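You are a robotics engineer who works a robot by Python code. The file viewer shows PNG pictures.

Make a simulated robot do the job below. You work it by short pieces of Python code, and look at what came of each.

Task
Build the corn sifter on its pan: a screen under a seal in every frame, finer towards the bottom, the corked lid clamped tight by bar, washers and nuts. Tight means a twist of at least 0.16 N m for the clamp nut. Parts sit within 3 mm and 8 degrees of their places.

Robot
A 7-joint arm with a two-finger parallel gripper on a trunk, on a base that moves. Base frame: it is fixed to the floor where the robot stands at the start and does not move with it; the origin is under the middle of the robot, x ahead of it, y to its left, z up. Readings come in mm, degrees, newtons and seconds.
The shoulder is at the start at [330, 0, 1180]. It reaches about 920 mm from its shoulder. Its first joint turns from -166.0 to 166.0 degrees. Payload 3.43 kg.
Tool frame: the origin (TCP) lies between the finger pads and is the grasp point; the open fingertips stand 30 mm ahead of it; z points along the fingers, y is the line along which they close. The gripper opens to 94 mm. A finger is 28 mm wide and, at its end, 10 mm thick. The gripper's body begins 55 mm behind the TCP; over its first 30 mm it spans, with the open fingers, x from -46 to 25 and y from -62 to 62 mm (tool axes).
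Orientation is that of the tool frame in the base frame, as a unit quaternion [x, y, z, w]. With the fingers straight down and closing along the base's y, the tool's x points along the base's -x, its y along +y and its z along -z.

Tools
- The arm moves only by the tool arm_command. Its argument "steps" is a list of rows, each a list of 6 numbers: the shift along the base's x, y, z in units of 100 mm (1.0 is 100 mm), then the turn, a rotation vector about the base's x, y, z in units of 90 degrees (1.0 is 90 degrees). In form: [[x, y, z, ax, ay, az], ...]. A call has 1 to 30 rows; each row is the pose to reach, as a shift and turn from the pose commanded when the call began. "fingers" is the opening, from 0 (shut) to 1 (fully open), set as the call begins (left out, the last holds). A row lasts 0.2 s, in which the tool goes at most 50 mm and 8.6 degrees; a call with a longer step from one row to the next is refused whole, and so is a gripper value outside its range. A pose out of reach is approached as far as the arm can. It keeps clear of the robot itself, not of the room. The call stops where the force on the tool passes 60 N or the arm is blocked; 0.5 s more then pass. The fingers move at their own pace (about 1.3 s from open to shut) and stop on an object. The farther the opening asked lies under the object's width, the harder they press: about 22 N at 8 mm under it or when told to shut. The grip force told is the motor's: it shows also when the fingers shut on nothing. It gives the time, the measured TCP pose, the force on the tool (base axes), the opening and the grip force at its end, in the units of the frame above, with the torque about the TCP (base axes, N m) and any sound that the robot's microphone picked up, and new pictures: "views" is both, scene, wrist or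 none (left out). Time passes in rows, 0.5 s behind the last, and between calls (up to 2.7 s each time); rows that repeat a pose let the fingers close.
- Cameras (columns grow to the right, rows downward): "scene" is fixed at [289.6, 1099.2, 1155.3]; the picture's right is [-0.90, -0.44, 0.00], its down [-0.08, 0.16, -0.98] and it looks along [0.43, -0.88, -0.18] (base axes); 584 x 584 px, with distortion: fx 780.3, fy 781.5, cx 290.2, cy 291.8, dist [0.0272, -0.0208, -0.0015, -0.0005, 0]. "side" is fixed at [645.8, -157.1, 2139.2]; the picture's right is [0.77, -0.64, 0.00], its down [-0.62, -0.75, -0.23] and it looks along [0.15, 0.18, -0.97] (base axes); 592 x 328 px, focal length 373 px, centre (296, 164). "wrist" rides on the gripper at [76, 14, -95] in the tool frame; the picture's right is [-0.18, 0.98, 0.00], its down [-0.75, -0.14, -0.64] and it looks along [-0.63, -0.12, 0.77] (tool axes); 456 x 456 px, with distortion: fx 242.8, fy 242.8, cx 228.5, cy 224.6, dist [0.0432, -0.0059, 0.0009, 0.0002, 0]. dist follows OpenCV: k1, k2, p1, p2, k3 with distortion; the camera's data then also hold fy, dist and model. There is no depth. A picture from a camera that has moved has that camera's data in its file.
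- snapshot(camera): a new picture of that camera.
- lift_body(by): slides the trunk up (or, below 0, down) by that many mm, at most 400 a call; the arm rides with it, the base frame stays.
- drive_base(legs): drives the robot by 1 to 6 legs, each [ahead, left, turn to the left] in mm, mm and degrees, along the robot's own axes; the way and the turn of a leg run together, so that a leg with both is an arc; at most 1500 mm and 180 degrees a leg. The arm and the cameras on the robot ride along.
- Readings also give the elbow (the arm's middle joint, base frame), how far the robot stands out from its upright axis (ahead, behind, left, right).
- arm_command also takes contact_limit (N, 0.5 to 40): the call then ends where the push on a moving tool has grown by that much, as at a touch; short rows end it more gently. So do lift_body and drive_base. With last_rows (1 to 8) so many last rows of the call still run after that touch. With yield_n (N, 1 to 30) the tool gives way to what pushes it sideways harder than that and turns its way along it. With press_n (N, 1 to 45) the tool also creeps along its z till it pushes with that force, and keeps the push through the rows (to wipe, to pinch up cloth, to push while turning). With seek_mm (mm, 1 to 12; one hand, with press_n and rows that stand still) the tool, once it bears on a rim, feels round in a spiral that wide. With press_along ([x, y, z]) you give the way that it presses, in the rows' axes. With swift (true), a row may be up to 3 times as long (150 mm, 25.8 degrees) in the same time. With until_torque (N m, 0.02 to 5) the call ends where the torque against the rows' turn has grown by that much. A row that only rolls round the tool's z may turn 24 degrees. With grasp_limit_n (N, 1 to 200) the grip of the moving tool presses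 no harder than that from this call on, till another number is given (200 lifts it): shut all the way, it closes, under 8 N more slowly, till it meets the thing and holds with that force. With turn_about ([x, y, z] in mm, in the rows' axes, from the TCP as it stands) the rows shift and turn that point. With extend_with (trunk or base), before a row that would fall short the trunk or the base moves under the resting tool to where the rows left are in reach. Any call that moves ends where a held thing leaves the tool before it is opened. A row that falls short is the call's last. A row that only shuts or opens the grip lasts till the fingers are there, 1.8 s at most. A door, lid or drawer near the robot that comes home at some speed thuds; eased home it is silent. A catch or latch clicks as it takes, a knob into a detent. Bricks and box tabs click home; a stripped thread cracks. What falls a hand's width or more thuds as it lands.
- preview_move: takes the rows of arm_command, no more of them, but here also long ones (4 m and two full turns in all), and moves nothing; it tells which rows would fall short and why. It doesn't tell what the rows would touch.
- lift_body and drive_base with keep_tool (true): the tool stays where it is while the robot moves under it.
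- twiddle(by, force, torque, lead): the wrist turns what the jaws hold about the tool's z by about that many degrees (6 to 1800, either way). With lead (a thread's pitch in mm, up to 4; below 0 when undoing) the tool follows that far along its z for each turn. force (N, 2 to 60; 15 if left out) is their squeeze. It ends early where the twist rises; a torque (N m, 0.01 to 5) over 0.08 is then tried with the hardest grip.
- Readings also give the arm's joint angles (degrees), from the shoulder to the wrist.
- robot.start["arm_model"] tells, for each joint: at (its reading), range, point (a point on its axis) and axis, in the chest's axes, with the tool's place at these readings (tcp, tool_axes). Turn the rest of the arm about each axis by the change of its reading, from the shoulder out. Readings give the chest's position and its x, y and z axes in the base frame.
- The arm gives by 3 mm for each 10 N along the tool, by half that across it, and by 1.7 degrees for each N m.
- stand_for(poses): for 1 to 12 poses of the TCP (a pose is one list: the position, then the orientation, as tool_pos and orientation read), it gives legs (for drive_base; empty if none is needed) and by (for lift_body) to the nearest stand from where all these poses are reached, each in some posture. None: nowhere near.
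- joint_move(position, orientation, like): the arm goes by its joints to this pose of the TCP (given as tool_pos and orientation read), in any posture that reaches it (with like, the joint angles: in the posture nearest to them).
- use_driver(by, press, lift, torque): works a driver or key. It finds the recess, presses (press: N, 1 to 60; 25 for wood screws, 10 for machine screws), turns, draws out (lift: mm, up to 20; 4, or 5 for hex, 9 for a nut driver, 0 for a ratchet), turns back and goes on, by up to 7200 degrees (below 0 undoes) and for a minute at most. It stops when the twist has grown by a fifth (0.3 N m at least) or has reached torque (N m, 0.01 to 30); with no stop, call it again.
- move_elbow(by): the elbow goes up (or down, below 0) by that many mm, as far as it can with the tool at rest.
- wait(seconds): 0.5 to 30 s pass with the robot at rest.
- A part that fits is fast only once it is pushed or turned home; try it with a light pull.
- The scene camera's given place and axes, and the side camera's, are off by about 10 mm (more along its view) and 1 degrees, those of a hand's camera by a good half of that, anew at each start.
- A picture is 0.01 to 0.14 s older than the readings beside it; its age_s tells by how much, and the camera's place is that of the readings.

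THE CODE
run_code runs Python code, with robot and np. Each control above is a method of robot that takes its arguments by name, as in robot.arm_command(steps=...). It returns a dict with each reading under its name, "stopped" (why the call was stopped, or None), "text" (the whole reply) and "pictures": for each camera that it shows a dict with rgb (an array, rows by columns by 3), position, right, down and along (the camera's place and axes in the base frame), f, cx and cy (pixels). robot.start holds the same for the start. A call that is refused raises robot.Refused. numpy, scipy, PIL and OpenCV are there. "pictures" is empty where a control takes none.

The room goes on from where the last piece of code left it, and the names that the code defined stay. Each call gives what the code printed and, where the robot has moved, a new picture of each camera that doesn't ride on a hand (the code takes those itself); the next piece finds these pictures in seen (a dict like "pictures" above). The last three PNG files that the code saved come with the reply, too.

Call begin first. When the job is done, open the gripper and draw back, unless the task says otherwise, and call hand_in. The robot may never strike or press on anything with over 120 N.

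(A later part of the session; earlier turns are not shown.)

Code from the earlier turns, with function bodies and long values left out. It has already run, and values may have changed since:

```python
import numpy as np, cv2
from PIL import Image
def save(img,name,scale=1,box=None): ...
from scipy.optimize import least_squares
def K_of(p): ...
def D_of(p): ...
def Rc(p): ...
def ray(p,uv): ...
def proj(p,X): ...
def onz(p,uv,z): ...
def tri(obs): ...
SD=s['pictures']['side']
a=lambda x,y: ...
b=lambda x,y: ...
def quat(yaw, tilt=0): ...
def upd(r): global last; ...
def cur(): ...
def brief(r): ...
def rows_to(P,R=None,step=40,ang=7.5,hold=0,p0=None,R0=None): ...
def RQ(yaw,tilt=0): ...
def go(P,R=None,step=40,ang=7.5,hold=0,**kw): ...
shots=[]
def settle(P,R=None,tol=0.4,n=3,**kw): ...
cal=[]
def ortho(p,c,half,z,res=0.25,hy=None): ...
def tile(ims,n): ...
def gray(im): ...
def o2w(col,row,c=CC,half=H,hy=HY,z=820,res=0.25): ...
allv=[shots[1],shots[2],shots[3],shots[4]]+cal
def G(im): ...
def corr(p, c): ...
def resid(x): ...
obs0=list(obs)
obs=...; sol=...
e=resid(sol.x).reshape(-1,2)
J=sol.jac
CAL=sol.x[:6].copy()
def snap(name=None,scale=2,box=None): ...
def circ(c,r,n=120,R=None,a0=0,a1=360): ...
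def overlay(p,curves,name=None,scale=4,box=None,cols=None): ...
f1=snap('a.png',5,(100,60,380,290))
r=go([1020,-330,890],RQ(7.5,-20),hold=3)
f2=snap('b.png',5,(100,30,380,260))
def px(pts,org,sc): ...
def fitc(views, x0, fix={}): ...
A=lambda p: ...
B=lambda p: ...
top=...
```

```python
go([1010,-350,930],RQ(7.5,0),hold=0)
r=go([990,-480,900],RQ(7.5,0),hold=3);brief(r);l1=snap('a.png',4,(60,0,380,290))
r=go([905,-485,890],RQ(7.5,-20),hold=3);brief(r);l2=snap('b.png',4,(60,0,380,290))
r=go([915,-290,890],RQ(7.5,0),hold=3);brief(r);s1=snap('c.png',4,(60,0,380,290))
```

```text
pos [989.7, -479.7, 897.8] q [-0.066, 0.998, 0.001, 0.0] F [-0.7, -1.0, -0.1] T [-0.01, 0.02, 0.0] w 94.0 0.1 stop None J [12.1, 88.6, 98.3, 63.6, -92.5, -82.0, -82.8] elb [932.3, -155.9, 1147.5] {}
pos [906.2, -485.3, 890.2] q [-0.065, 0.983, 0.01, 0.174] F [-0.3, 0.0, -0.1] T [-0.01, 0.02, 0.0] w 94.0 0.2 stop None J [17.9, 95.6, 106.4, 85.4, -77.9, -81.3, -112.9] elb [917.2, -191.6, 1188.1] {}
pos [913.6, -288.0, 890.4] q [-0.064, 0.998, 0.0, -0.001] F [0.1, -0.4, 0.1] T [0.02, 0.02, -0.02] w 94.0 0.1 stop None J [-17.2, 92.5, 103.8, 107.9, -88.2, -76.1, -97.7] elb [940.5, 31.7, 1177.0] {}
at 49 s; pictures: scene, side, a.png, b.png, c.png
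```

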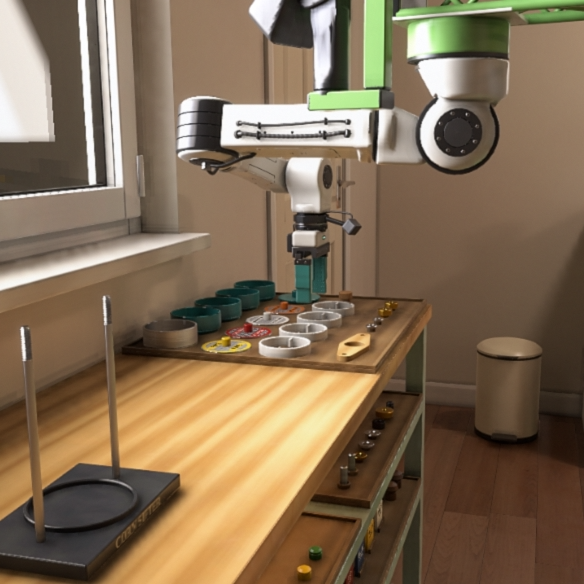

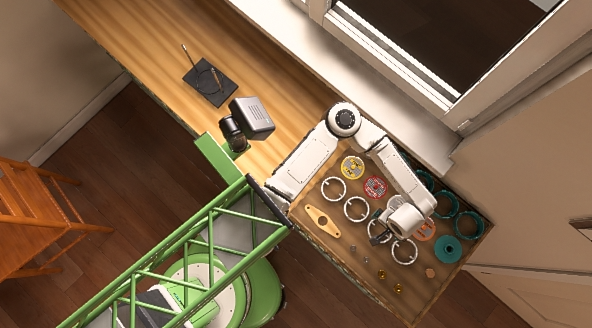

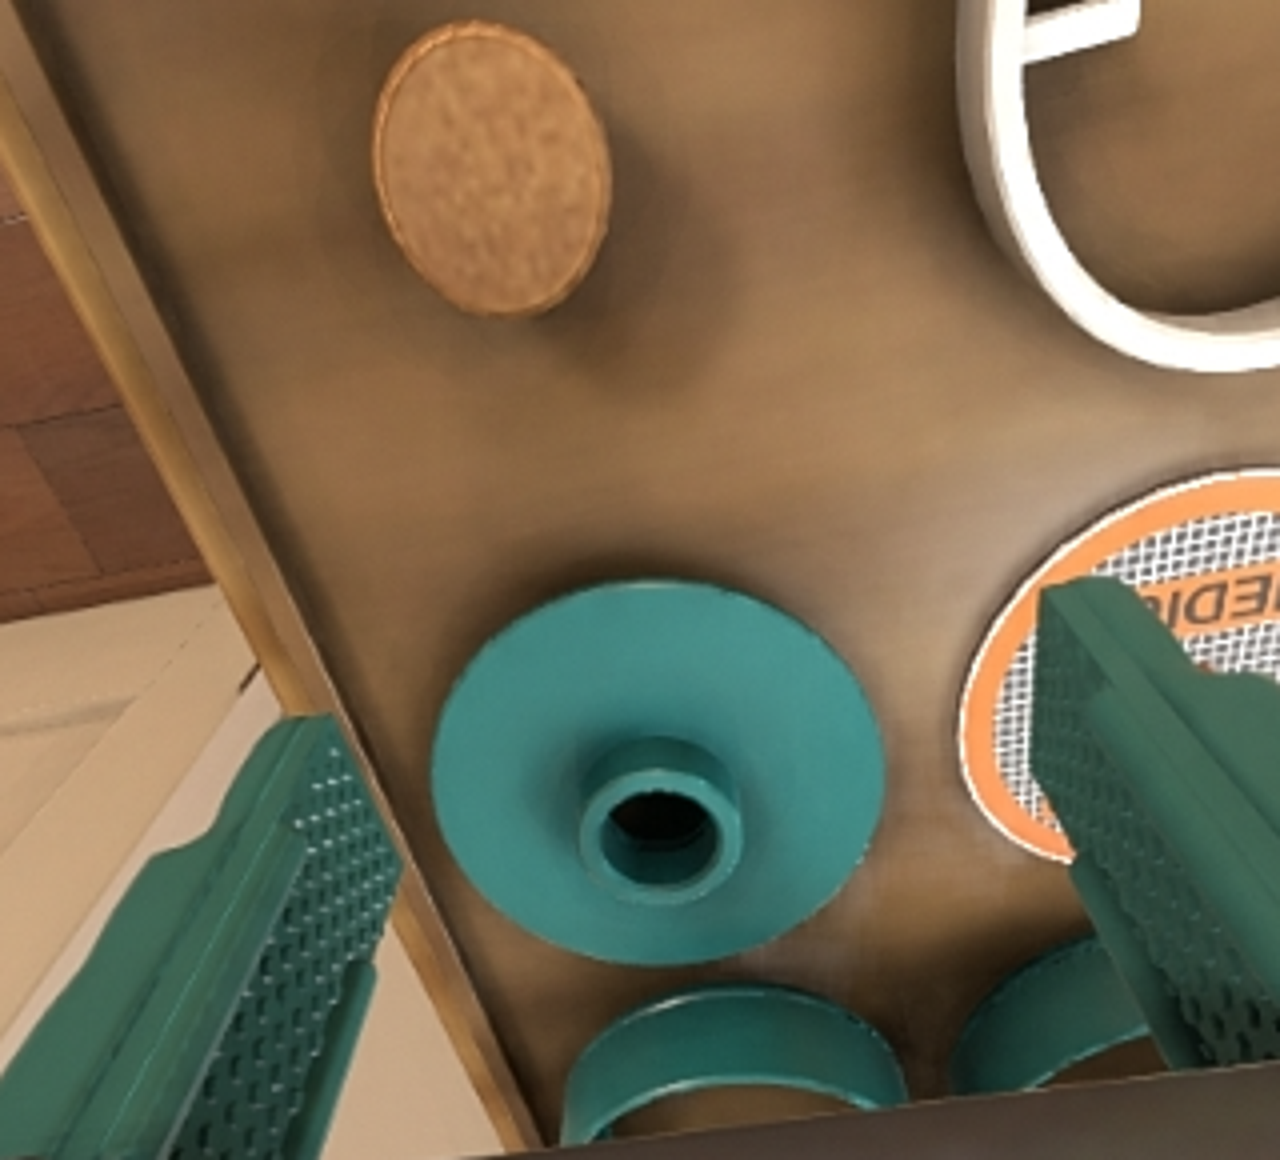

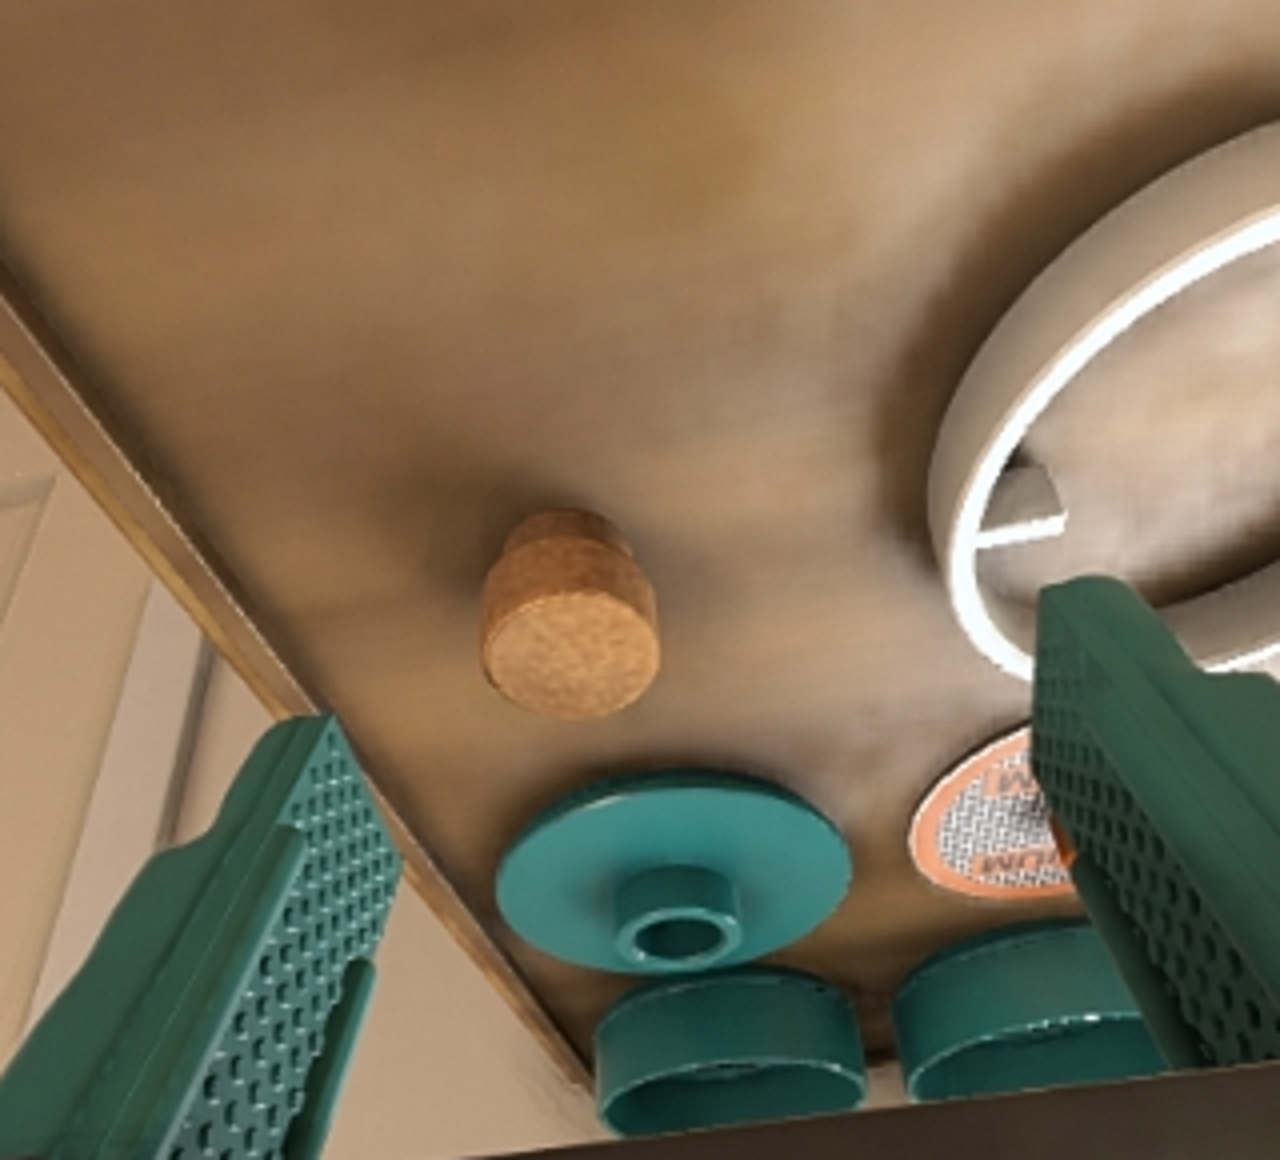

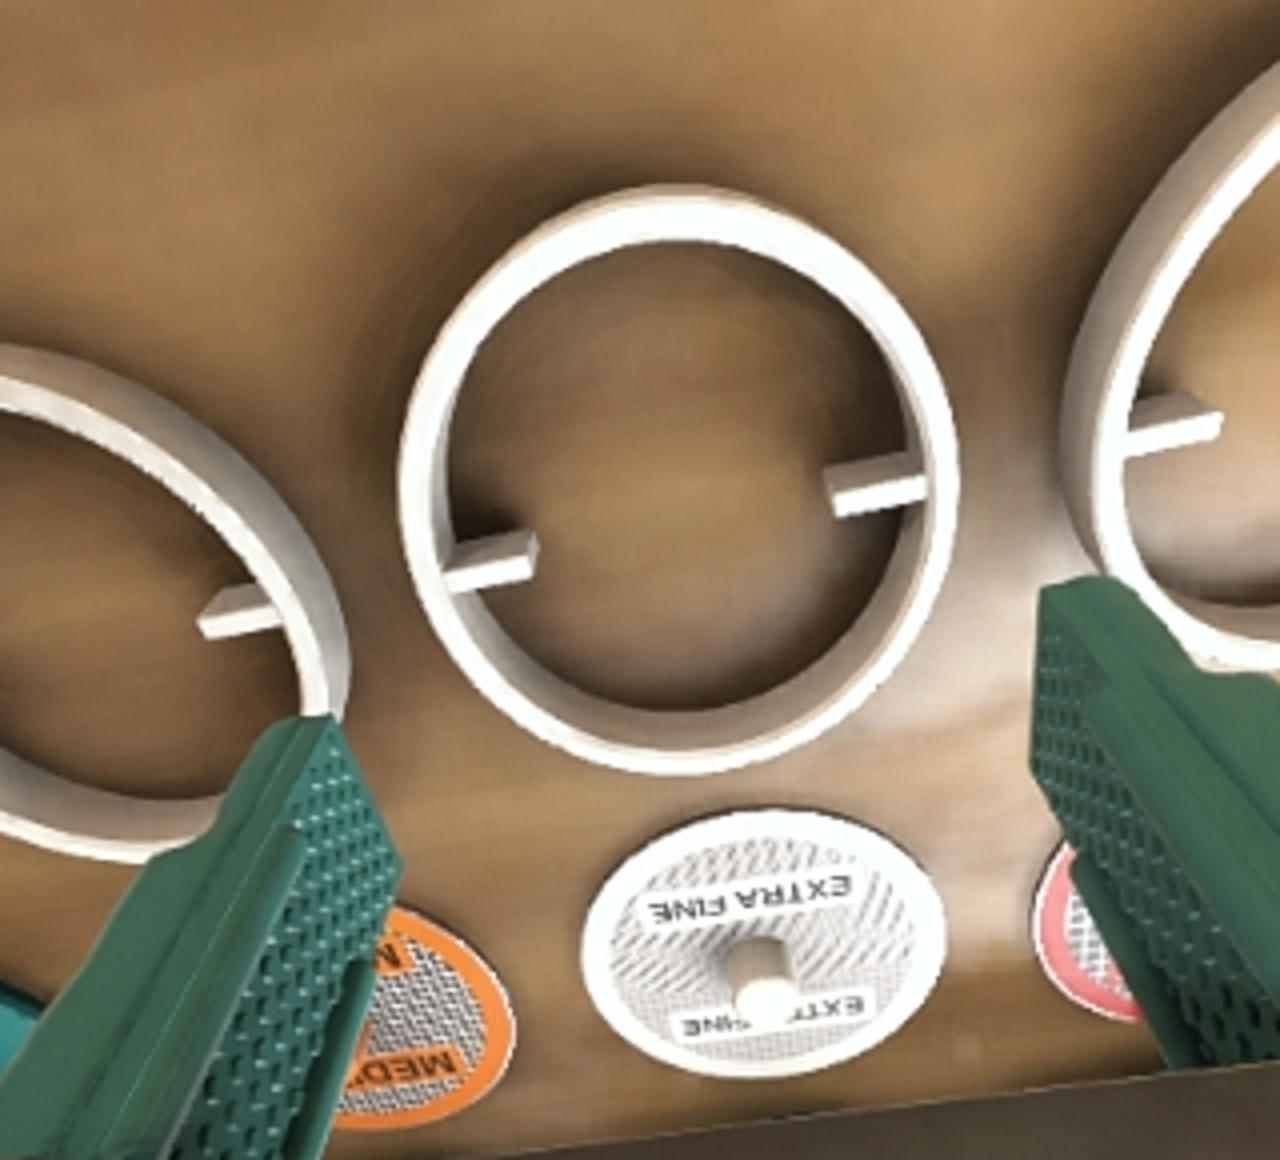

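```python
r=go([820,-400,890],RQ(7.5,0),hold=3);brief(r);n1=snap()
r=go([765,-400,880],RQ(7.5,-25),hold=3);brief(r);n2=snap()
r=go([750,-290,880],RQ(7.5,-25),hold=3);brief(r);n3=snap()
r=go([805,-290,885],RQ(7.5,0),hold=3);brief(r);n4=snap()
r=go([790,-140,905],RQ(7.5,0),hold=3);brief(r);b1=snap()
r=go([720,-150,890],RQ(7.5,-25),hold=3);brief(r);b2=snap()
def crop(p,box,sc): return np.array(Image.fromarray(p['rgb']).crop(box).resize((int((box[2]-box[0])*sc),int((box[3]-box[1])*sc)),Image.BICUBIC))
bx=(60,30,380,230)
save(tile([crop(p,bx,4) for p in(n1,n2)],1),'a.png');save(tile([crop(p,bx,4) for p in(n4,n3)],1),'b.png');save(tile([crop(p,(40,30,400,230),4) for p in(b1,b2)],1),'c.png')
```

```text
pos [822.8, -400.5, 890.4] q [-0.064, 0.998, 0.001, -0.001] F [0.1, 1.3, 0.0] T [0.02, -0.01, -0.01] w 94.0 0.0 stop None J [3.4, 91.1, 102.2, 104.8, -88.0, -78.0, -115.4] elb [943.7, -102.1, 1166.5] {}
pos [762.1, -402.5, 880.5] q [-0.066, 0.974, 0.011, 0.216] F [-0.1, -0.2, 0.0] T [0.01, -0.04, 0.01] w 94.0 0.0 stop None J [22.1, 95.2, 109.2, 113.9, -72.0, -90.5, -145.5] elb [909.5, -222.4, 1192.3] {}
pos [748.6, -290.0, 879.2] q [-0.064, 0.974, 0.016, 0.218] F [-0.1, -0.8, 0.2] T [-0.01, 0.03, 0.02] w 94.0 0.0 stop None J [13.6, 98.2, 112.1, 134.2, -70.1, -91.7, -157.0] elb [930.2, -163.6, 1201.0] {}
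pos [806.7, -289.5, 884.6] q [-0.065, 0.998, 0.001, -0.002] F [-0.3, 0.2, 0.3] T [-0.05, 0.01, 0.02] w 94.0 0.1 stop None J [-11.0, 96.7, 107.1, 123.3, -86.4, -72.2, -118.8] elb [947.3, -10.8, 1193.7] {}
pos [791.6, -138.8, 904.3] q [-0.065, 0.998, 0.001, -0.002] F [0.3, -0.3, -0.4] T [0.0, 0.03, 0.0] w 94.0 0.0 stop None J [-37.9, 103.5, 108.5, 142.0, -83.9, -68.1, -110.1] elb [883.3, 153.0, 1236.4] {}
pos [778.2, -141.8, 900.5] q [-0.064, 0.997, 0.004, 0.044] F [-0.3, -0.1, -0.6] T [0.03, -0.02, 0.02] w 94.0 0.1 stop None J [-26.6, 114.7, 117.1, 146.5, -76.9, -57.8, -126.3] elb [901.2, 79.5, 1301.9] {}
at 57 s; pictures: scene, side, a.png, b.png, c.png
```

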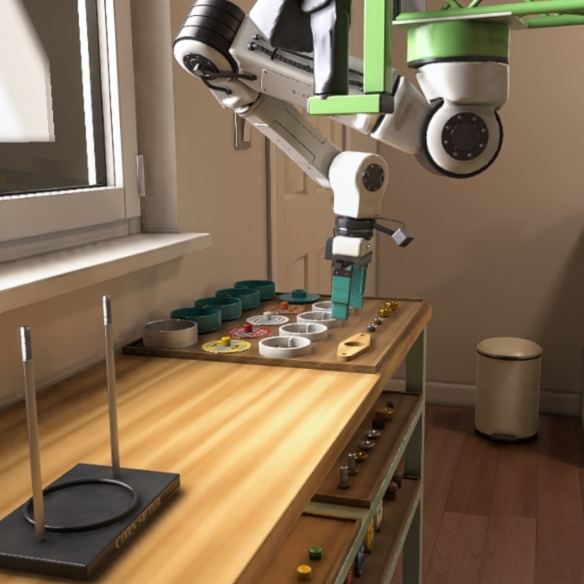

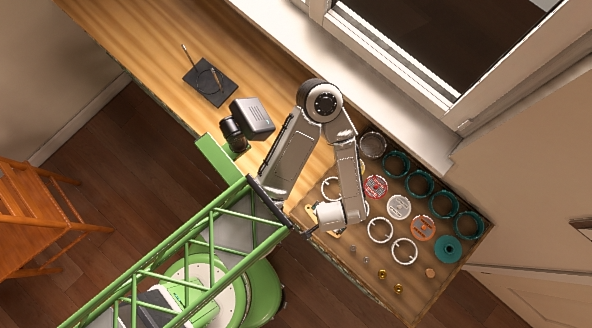

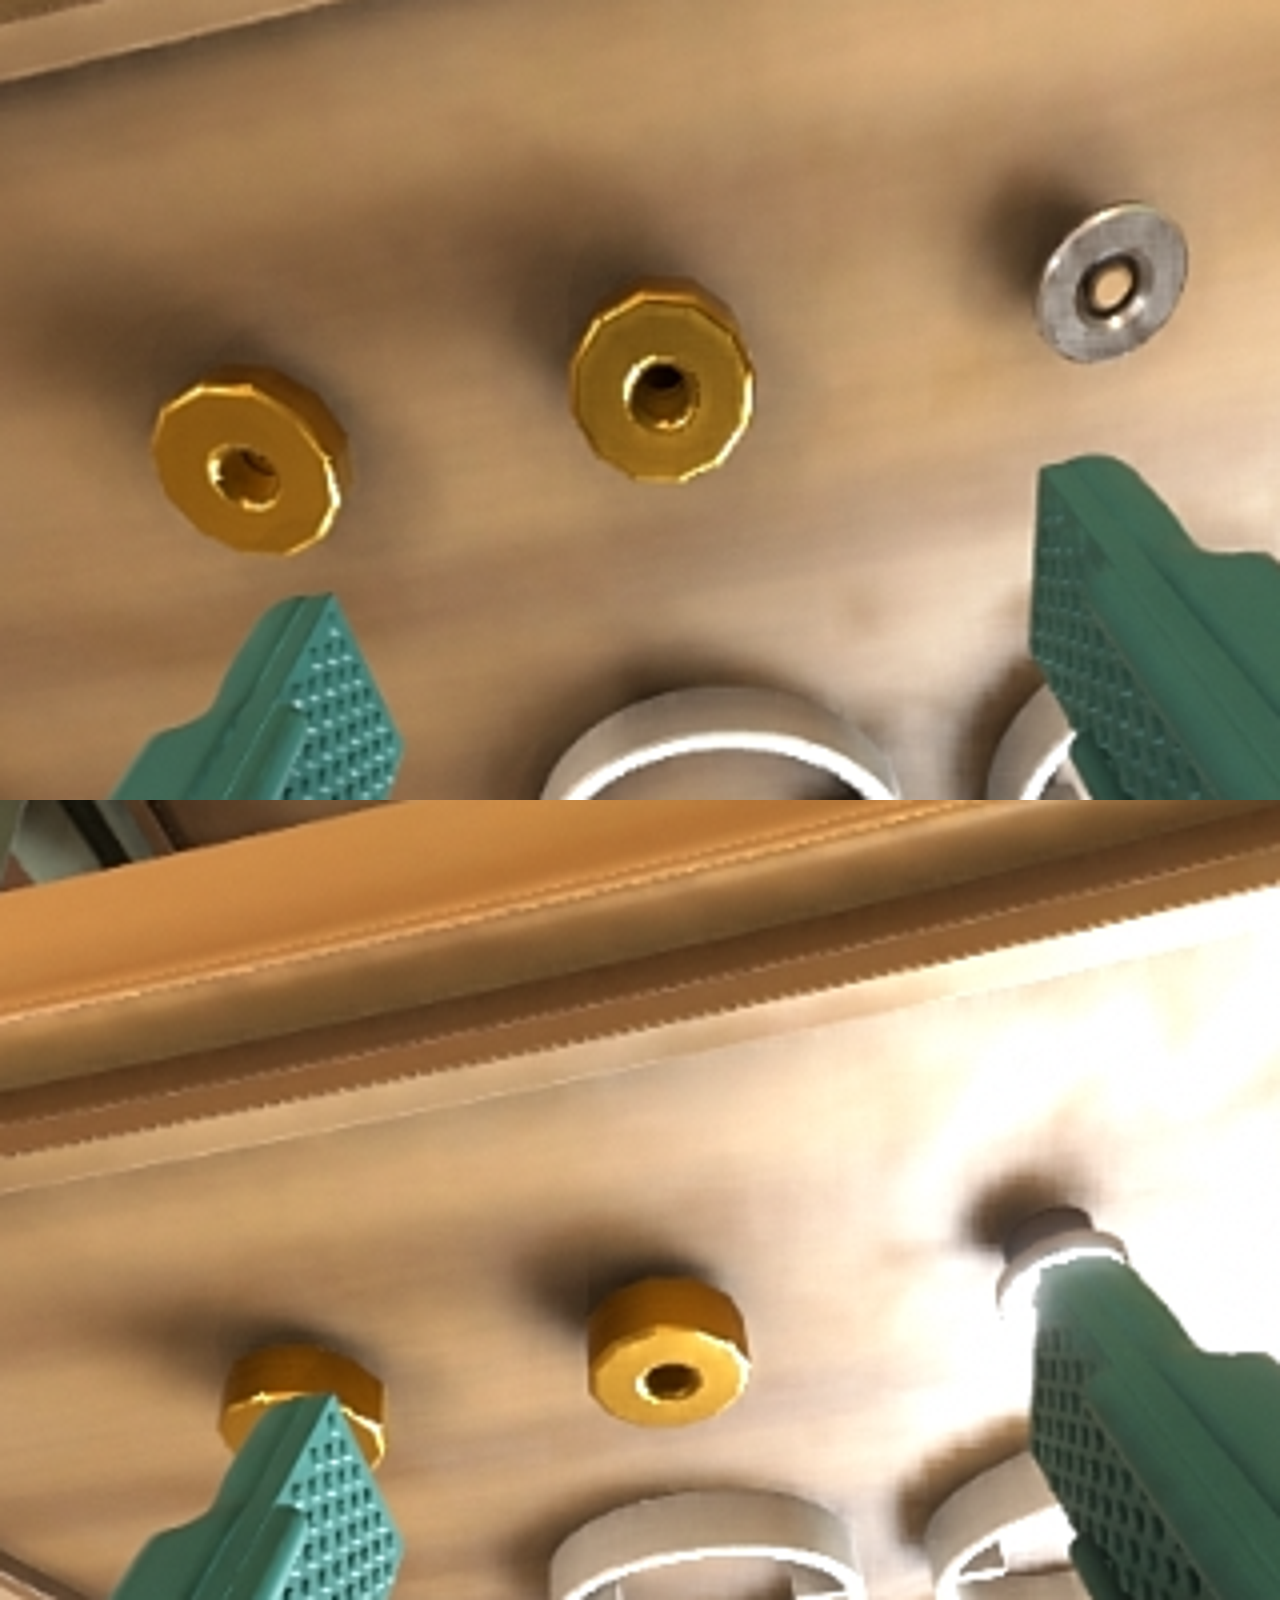

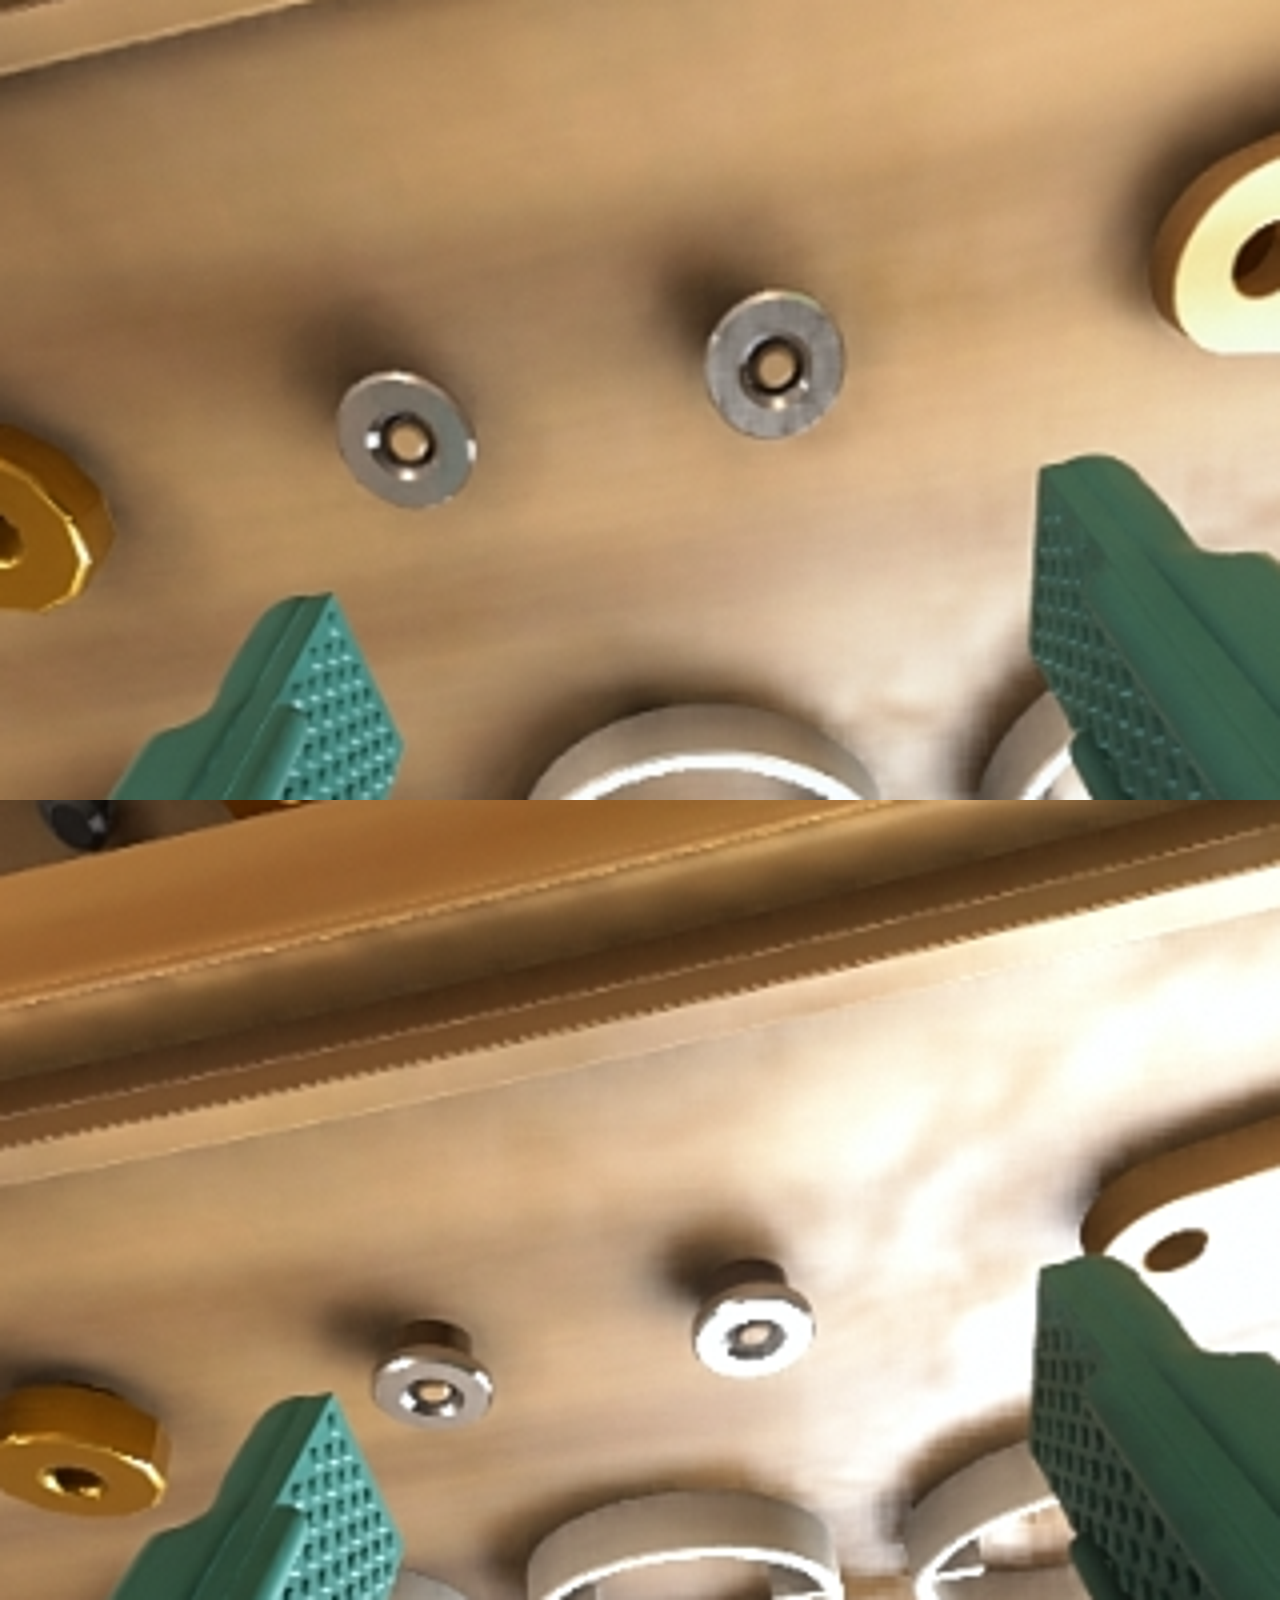

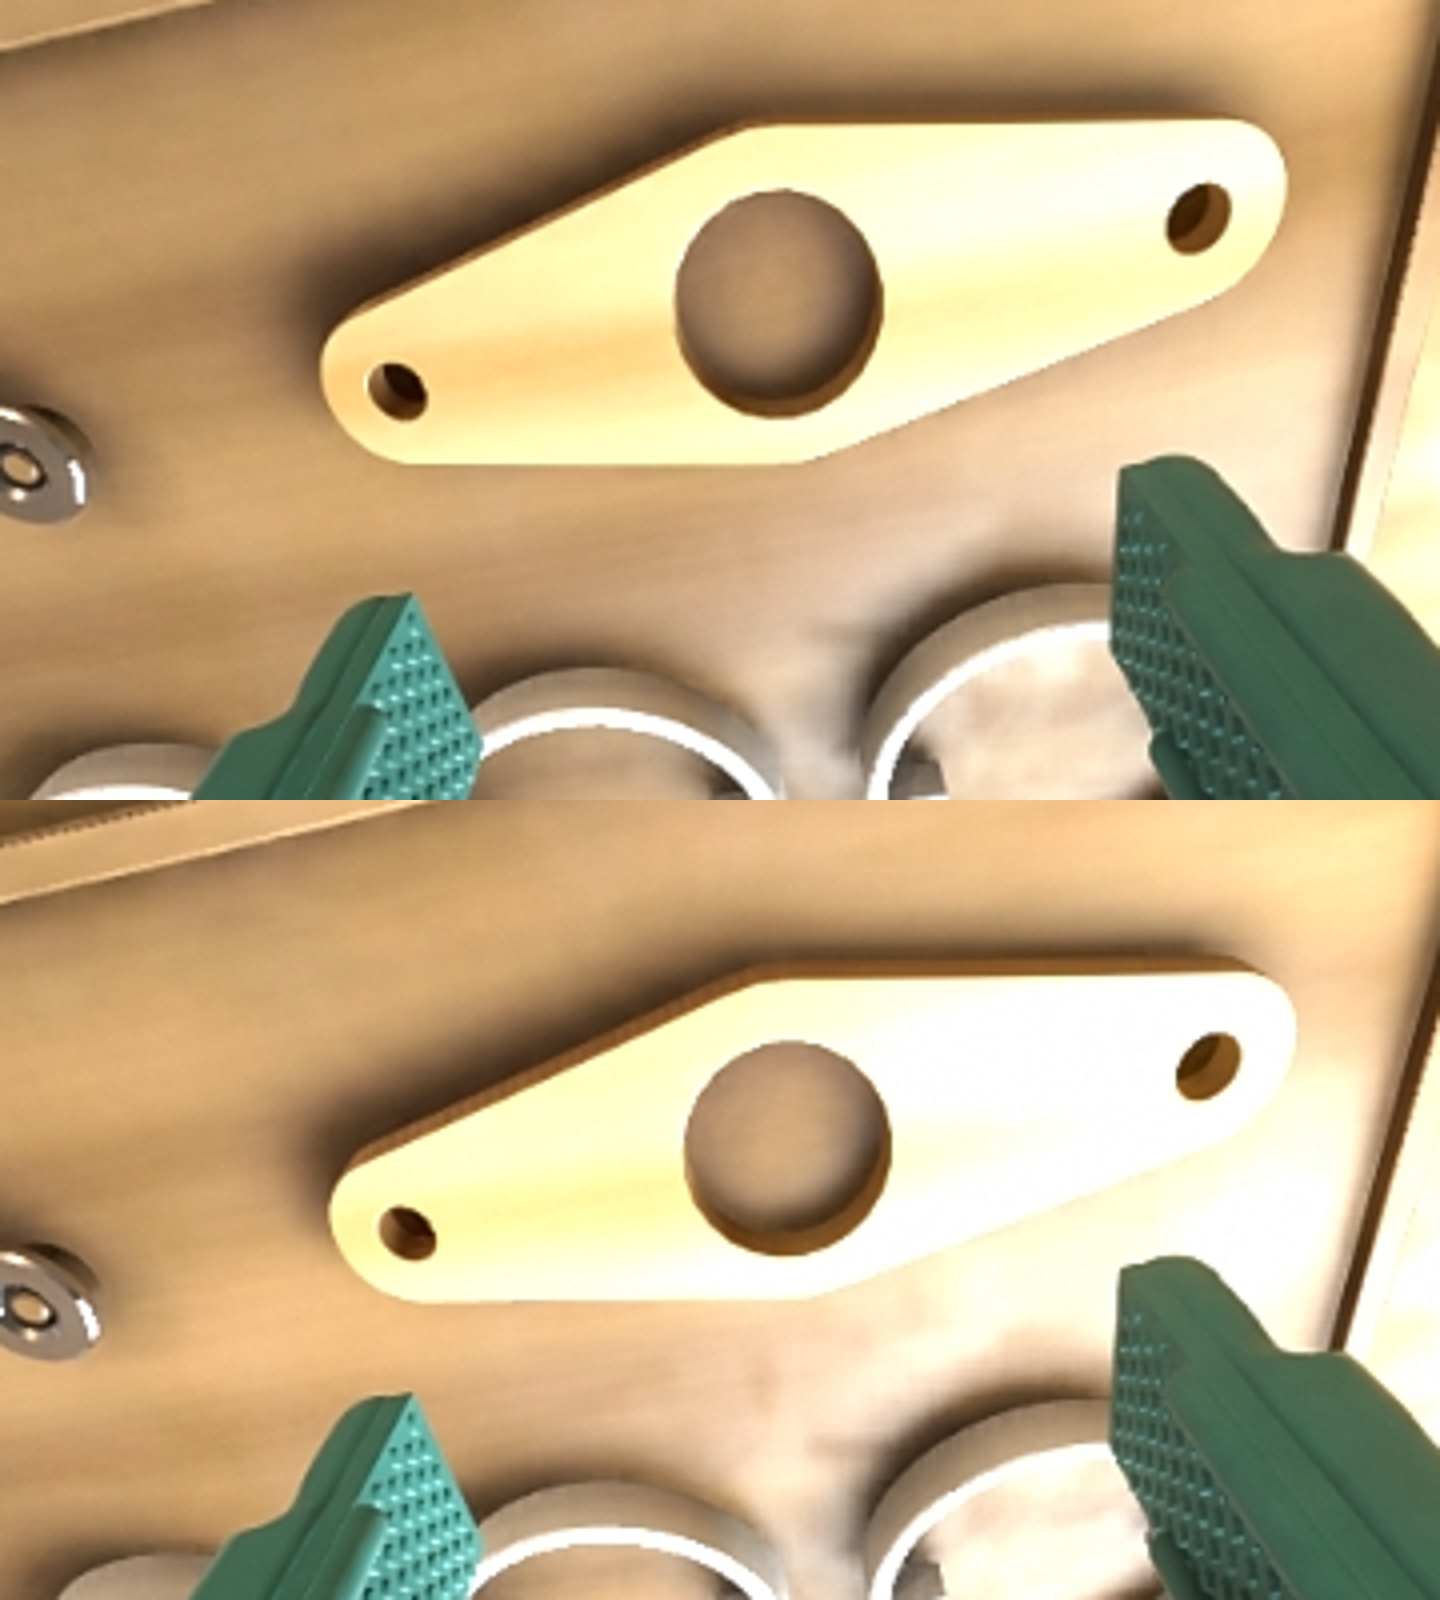

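```python
C=lambda p:px(p,(60,0),4)
def Dn(p,lower=False,org=(60,30)):
    p=np.array(p,float)
    if lower:p=p-[0,800]
    return px(p,org,4)
def pr(n,f): print(n,f[0].round(1),round(f[1],2))
pr('cork top',fitc([(l1,C([(470,20),(372,160),(420,278),(510,317),(590,270),(612,180),(560,60)])),(l2,C([(480,650),(520,706),(580,721),(640,698),(661,650),(570,590)]))],[925,-497,835,15]))
pr('lid disc',fitc([(l1,C([(650,582),(500,632),(432,770),(500,912),(650,966),(810,920),(886,770),(800,625)])),(l2,C([(497,885),(560,953),(670,972),(800,940),(851,870),(680,786),(560,815),(790,805)]))],[1030,-485,820,47]))
pr('lid neck',fitc([(l1,C([(660,768),(580,835),(660,905),(742,835),(605,787),(718,885)])),(l2,C([(680,907),(616,938),(680,966),(741,933)]))],[1030,-485,835,15]))
pr('lid hole',fitc([(l1,C([(660,790),(602,838),(660,886),(720,835)])),(l2,C([(680,917),(633,938),(680,957),(723,934)]))],[1030,-485,835,10]))
pr('nut1',fitc([(n1,Dn([(665,290),(571,385),(660,484),(754,390),(600,320),(725,455)])),(n2,Dn([(668,1325),(588,1380),(668,1427),(751,1375)],1))],[800,-400,830,14]))
pr('nut1 hole',fitc([(n1,Dn([(662,355),(625,395),(660,430),(699,392)])),(n2,Dn([(668,1363),(638,1383),(668,1403),(702,1380)],1))],[800,-400,830,5]))
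pr('wash1',fitc([(n4,Dn([(778,292),(706,365),(772,439),(844,362)])),(n3,Dn([(755,1298),(693,1340),(752,1377),(815,1332)],1))],[785,-272,825,10]))
pr('wash2',fitc([(n4,Dn([(395,373),(337,428),(415,507),(477,450)])),(n3,Dn([(430,1357),(374,1390),(435,1427),(494,1393)],1))],[793,-330,825,10]))
E=lambda p,l=False:Dn(p,l,(40,30))
for z in (817,819,821):
  pr('barhole',fitc([(b1,E([(785,188),(675,300),(778,418),(883,300)]))],[760,-140,819,16],{2:z}))
  pr('bar h1',fitc([(b1,E([(392,363),(367,387),(403,420),(427,397)]))],[760,-210,819,4],{2:z}))
  pr('bar h2',fitc([(b1,E([(1208,182),(1166,225),(1190,254),(1231,210)]))],[760,-70,819,4],{2:z}))
print(onz(b1,E([(765,125),(790,464),(321,375),(1288,180)]),819))
pr('seal out',fitc([(s1,C([(680,190),(398,490),(680,775),(960,480),(480,285),(880,690),(480,685),(880,280)]))],[900,-288,829,44],{2:829}))
pr('seal in',fitc([(s1,C([(680,241),(432,490),(680,750),(927,485)]))],[900,-288,829,44],{2:829}))
print(onz(s1,C([(835,494),(835,518),(927,475),(927,497),(530,555),(530,578),(445,572),(450,594)]),829).round(1))
```

```text
cork top [ 928.4 -502.6  833.    15.1] 0.33
lid disc [1036.9 -487.8  816.    48.5] 0.52
lid neck [1036.3 -487.6  830.1   16.8] 0.23
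lid hole [1036.5 -487.7  829.9   12. ] 0.26
nut1 [ 802.4 -402.3  824.9   14.7] 0.31
nut1 hole [ 801.9 -402.4  826.1    5.8] 0.25
wash1 [ 783.  -273.8  822.9   10.6] 0.11
wash2 [ 791.3 -332.1  821.9   10.7] 0.1
barhole [ 766.5 -133.6  817.    17.8] 0.07
bar h1 [ 776.  -202.1  817.     5. ] 0.12
bar h2 [757.4 -65.7 817.    5. ] 0.01
barhole [ 766.  -133.7  819.    17.6] 0.07
bar h1 [ 775.4 -201.4  819.     5. ] 0.11
bar h2 [757.  -66.5 819.    4.9] 0.01
barhole [ 765.5 -133.7  821.    17.4] 0.07
bar h1 [ 774.8 -200.6  821.     4.9] 0.11
bar h2 [756.6 -67.3 821.    4.9] 0.01
[[ 740.27040338 -134.75990454  819.        ]
 [ 792.22372854 -132.6646931   819.        ]
 [ 771.90350963 -213.54206321  819.        ]
 [ 752.77179763  -53.93794631  819.        ]]
seal out [ 897.2 -287.6  829.    43.2] 0.28
seal in [ 897.  -287.8  829.    38.2] 0.07
[[ 891.8 -263.8  829. ]
 [ 895.4 -263.6  829. ]
 [ 889.9 -250.1  829. ]
 [ 893.1 -249.8  829. ]
 [ 898.2 -311.6  829. ]
 [ 901.9 -312.2  829. ]
 [ 900.2 -325.6  829. ]
 [ 903.8 -325.5  829. ]]
at 57 s; pictures: none, as the robot has not moved
```

```python
r=go([880,-100,1000],RQ(7.5,0),hold=1);brief(r)
for P,yaw in [([790,540,1080],7.5),([790,540,1080],97.5),([740,535,860],97.5),([740,535,860],-82.5)]:
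    print(P,yaw,robot.preview_move(steps=rows_to([850,300,1090],RQ(yaw),step=100,ang=30)+rows_to(P,RQ(yaw),step=1000,ang=200))['text'])
```

```text
pos [806.1, -130.1, 930.3] q [-0.064, 0.997, 0.003, 0.034] F [0.3, 0.1, 0.3] T [0.03, 0.0, -0.01] w 94.0 0.1 stop None J [-42.0, 104.4, 101.6, 143.3, -85.8, -72.9, -108.0] elb [867.7, 172.1, 1244.2] {}
[790, 540, 1080] 7.5 would fall short: row 1, 2, 3, 4, 5, 6 (row 1: the arm would meet the robot's body; short by 93.0 mm and 0.0 degrees; another posture of the arm reaches the last pose; with extend_with the robot looks for a place from which the rows are in reach)
[790, 540, 1080] 97.5 would fall short: row 1, 2, 3, 4, 5, 6 (row 1: the arm would meet the robot's body; short by 93.0 mm and 18.0 degrees; another posture of the arm reaches the last pose; with extend_with the robot looks for a place from which the rows are in reach)
[740, 535, 860] 97.5 would fall short: row 1, 2, 3, 4, 5, 6 (row 1: the arm would meet the robot's body; short by 93.0 mm and 18.0 degrees; another posture of the arm reaches the last pose; with extend_with the robot looks for a place from which the rows are in reach)
[740, 535, 860] -82.5 would fall short: row 1, 2, 3, 4, 5, 6 (row 1: the arm would meet the robot's body; short by 93.0 mm and 18.0 degrees; another posture of the arm reaches the last pose; with extend_with the robot looks for a place from which the rows are in reach)
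at 58 s; pictures: scene, side
```

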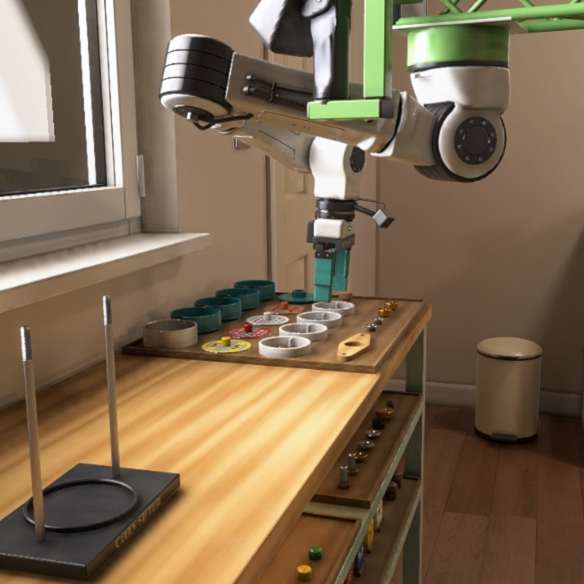

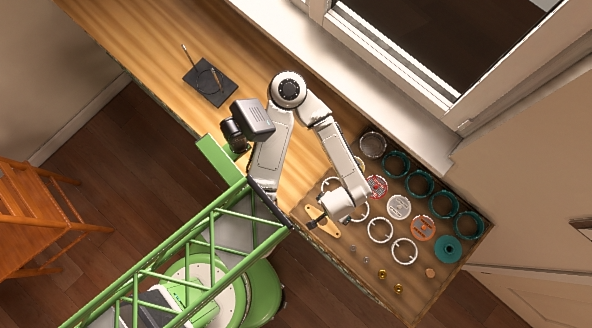

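```python
for n,uv,z in [('chair leg1',(112,230),0),('chair leg2',(82,184),0),('chair leg3',(62,271),0),('chair seat corner',(68,226),450),('chair seat c2',(28,161),450),('wall',(130,77),0),('wall',(30,166),0),('table leg',(130,77),0)]:
    print(n,onz(SD,uv,z).round())
save(SD['rgb'],'b.png',5,(0,120,160,328))
p0=corr(shots[0],CAL)
save(tile([ortho(p0,[900,-220],170,819,0.5,230),ortho(corr(shots[1],CAL),[900,-220],170,819,0.5,230)],2),'a.png')
E2=lambda p:px(p,(0,0),2)
print(onz(p0,E2([(629,199),(526,222),(739,176)]),819))
```

```text
chair leg1 [-78. 601.   0.]
chair leg2 [-67. 936.   0.]
chair leg3 [-414.  590.    0.]
chair seat corner [-68. 583. 450.]
chair seat c2 [-52. 960. 450.]
wall [ 528. 1323.    0.]
wall [-245. 1223.    0.]
table leg [ 528. 1323.    0.]
[[ 765.46533753 -134.74974872  819.        ]
 [ 775.47139422 -201.63611925  819.        ]
 [ 756.74311784  -67.76376392  819.        ]]
at 58 s; pictures: b.png, a.png
```

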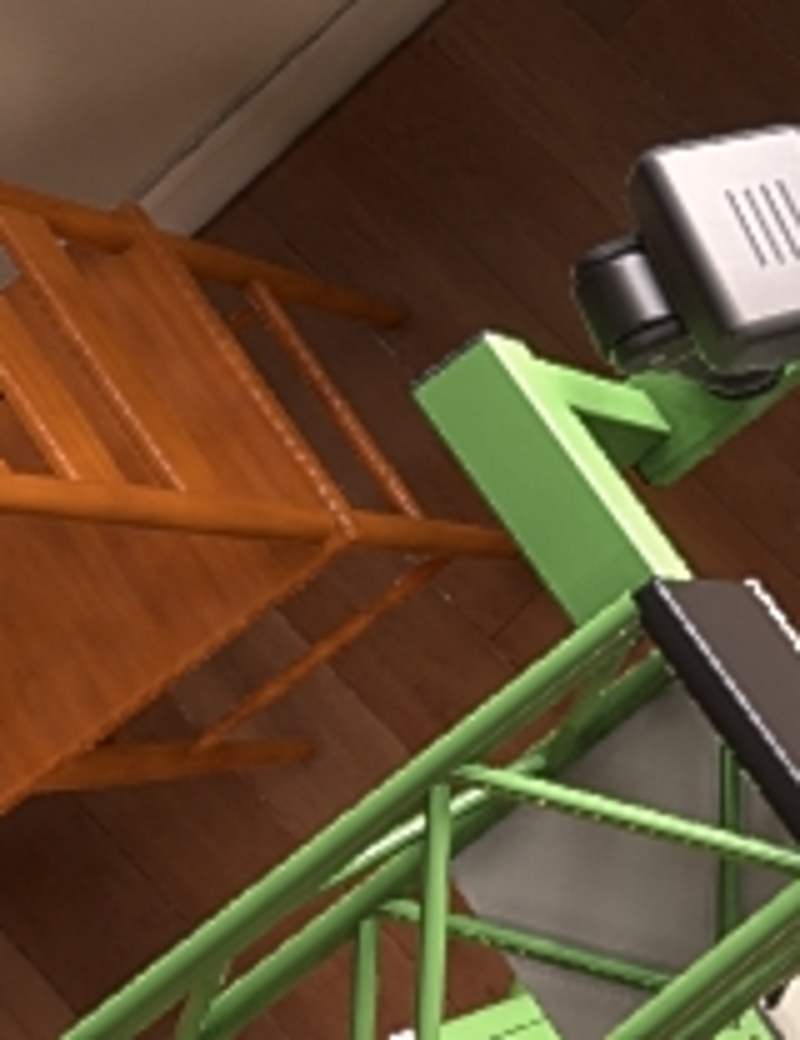

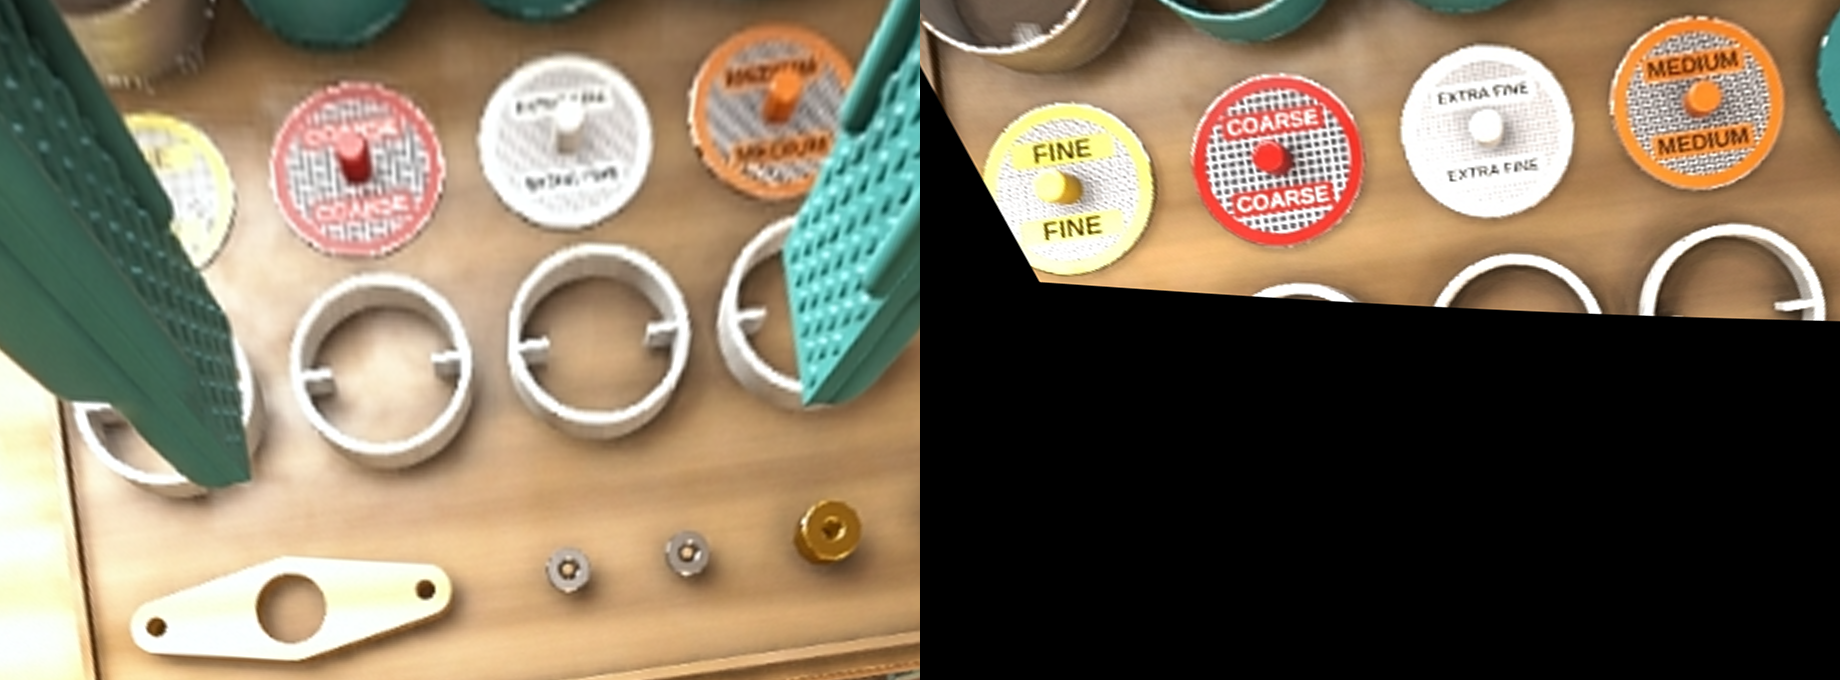

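```python
def mv(P,R=None,hold=0,**kw):
    rows=rows_to(P,R,step=100,ang=20)
    t=robot.preview_move(steps=rows)['text']
    if not t.startswith('every row'): 
        print('PREVIEW',t); raise Exception('not reachable')
    r=go(P,R,hold=hold,**kw)
    if r['stopped']: print('STOP',r['stopped']); brief(r); raise Exception('stopped')
    return r
r=mv([900,-250,960],RQ(7.5));brief(r)
r=upd(robot.lift_body(by=100));brief(r)
r=mv([930,-250,1100],RQ(-40));brief(r)
print(r['chest position'])
```

```text
pos [902.5, -249.3, 961.0] q [-0.068, 0.998, 0.0, -0.001] F [-0.2, -0.8, -0.6] T [-0.02, 0.02, 0.03] w 94.0 0.0 stop None J [-24.5, 103.0, 98.4, 115.5, -98.5, -77.0, -96.4] elb [921.8, 72.4, 1233.2] {}
pos [901.5, -250.9, 1060.5] q [-0.068, 0.998, 0.0, -0.001] F [0.8, -0.4, 0.1] T [-0.04, -0.01, -0.02] w 94.0 0.0 stop None J [-24.6, 102.8, 98.1, 115.6, -98.4, -77.2, -96.5] elb [920.8, 72.1, 1330.9] {}
pos [930.7, -248.9, 1098.9] q [0.343, 0.939, -0.001, -0.004] F [0.2, 0.5, -0.1] T [0.02, 0.02, -0.03] w 94.0 0.0 stop None J [-25.8, 101.9, 92.7, 110.1, -100.8, -83.5, -42.9] elb [918.0, 78.6, 1331.7] {}
[577.8, -46.0, 1259.8]
at 63 s; pictures: scene, side
```

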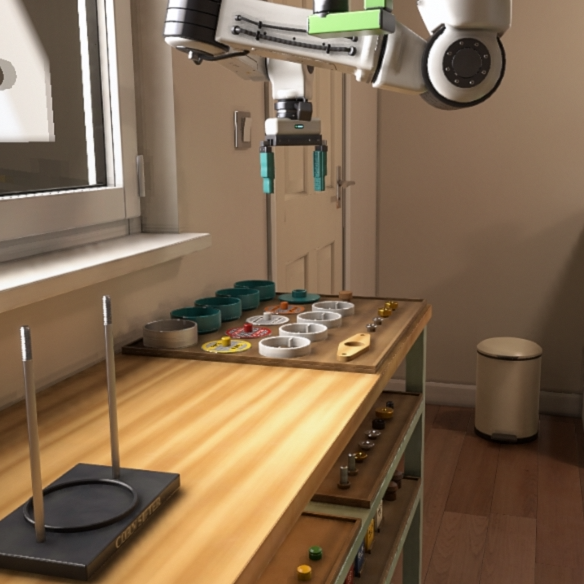

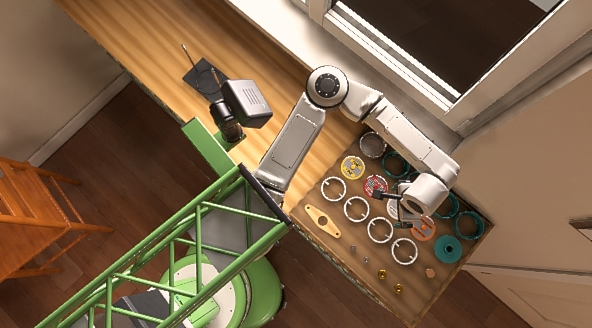

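```python
r=upd(robot.drive_base(legs=[[0,0,60]]));print(r['text'])
p=snap('a.png')
```

```text
time: 66.4
tool_pos: [762.3, 442.9, 1099.7]
orientation: [-0.174, 0.985, -0.001, 0.0]
force: [-0.9, -0.6, 0.1]
ft_torque: [0.0, 0.02, -0.03]
grip_width: 94.0
grip_force: 0.1
joint angles: [-25.8, 102.1, 92.6, 110.5, -100.5, -83.3, -43.4]
elbow: [471.6, 601.3, 1336.5]
trunk travel left (down, up): [-455.0, 155.0]
robot x, y, heading: [248.8, -48.0, 60.3]
stands out: [786.0, 450.0, 348.0, 297.0]
chest position: [410.6, 239.0, 1260.7]
chest axes: [[0.4936, 0.8697, -0.0002], [-0.8697, 0.4936, 0.0], [0.0001, 0.0002, 1.0]]
at 66 s; pictures: scene, side, a.png
```

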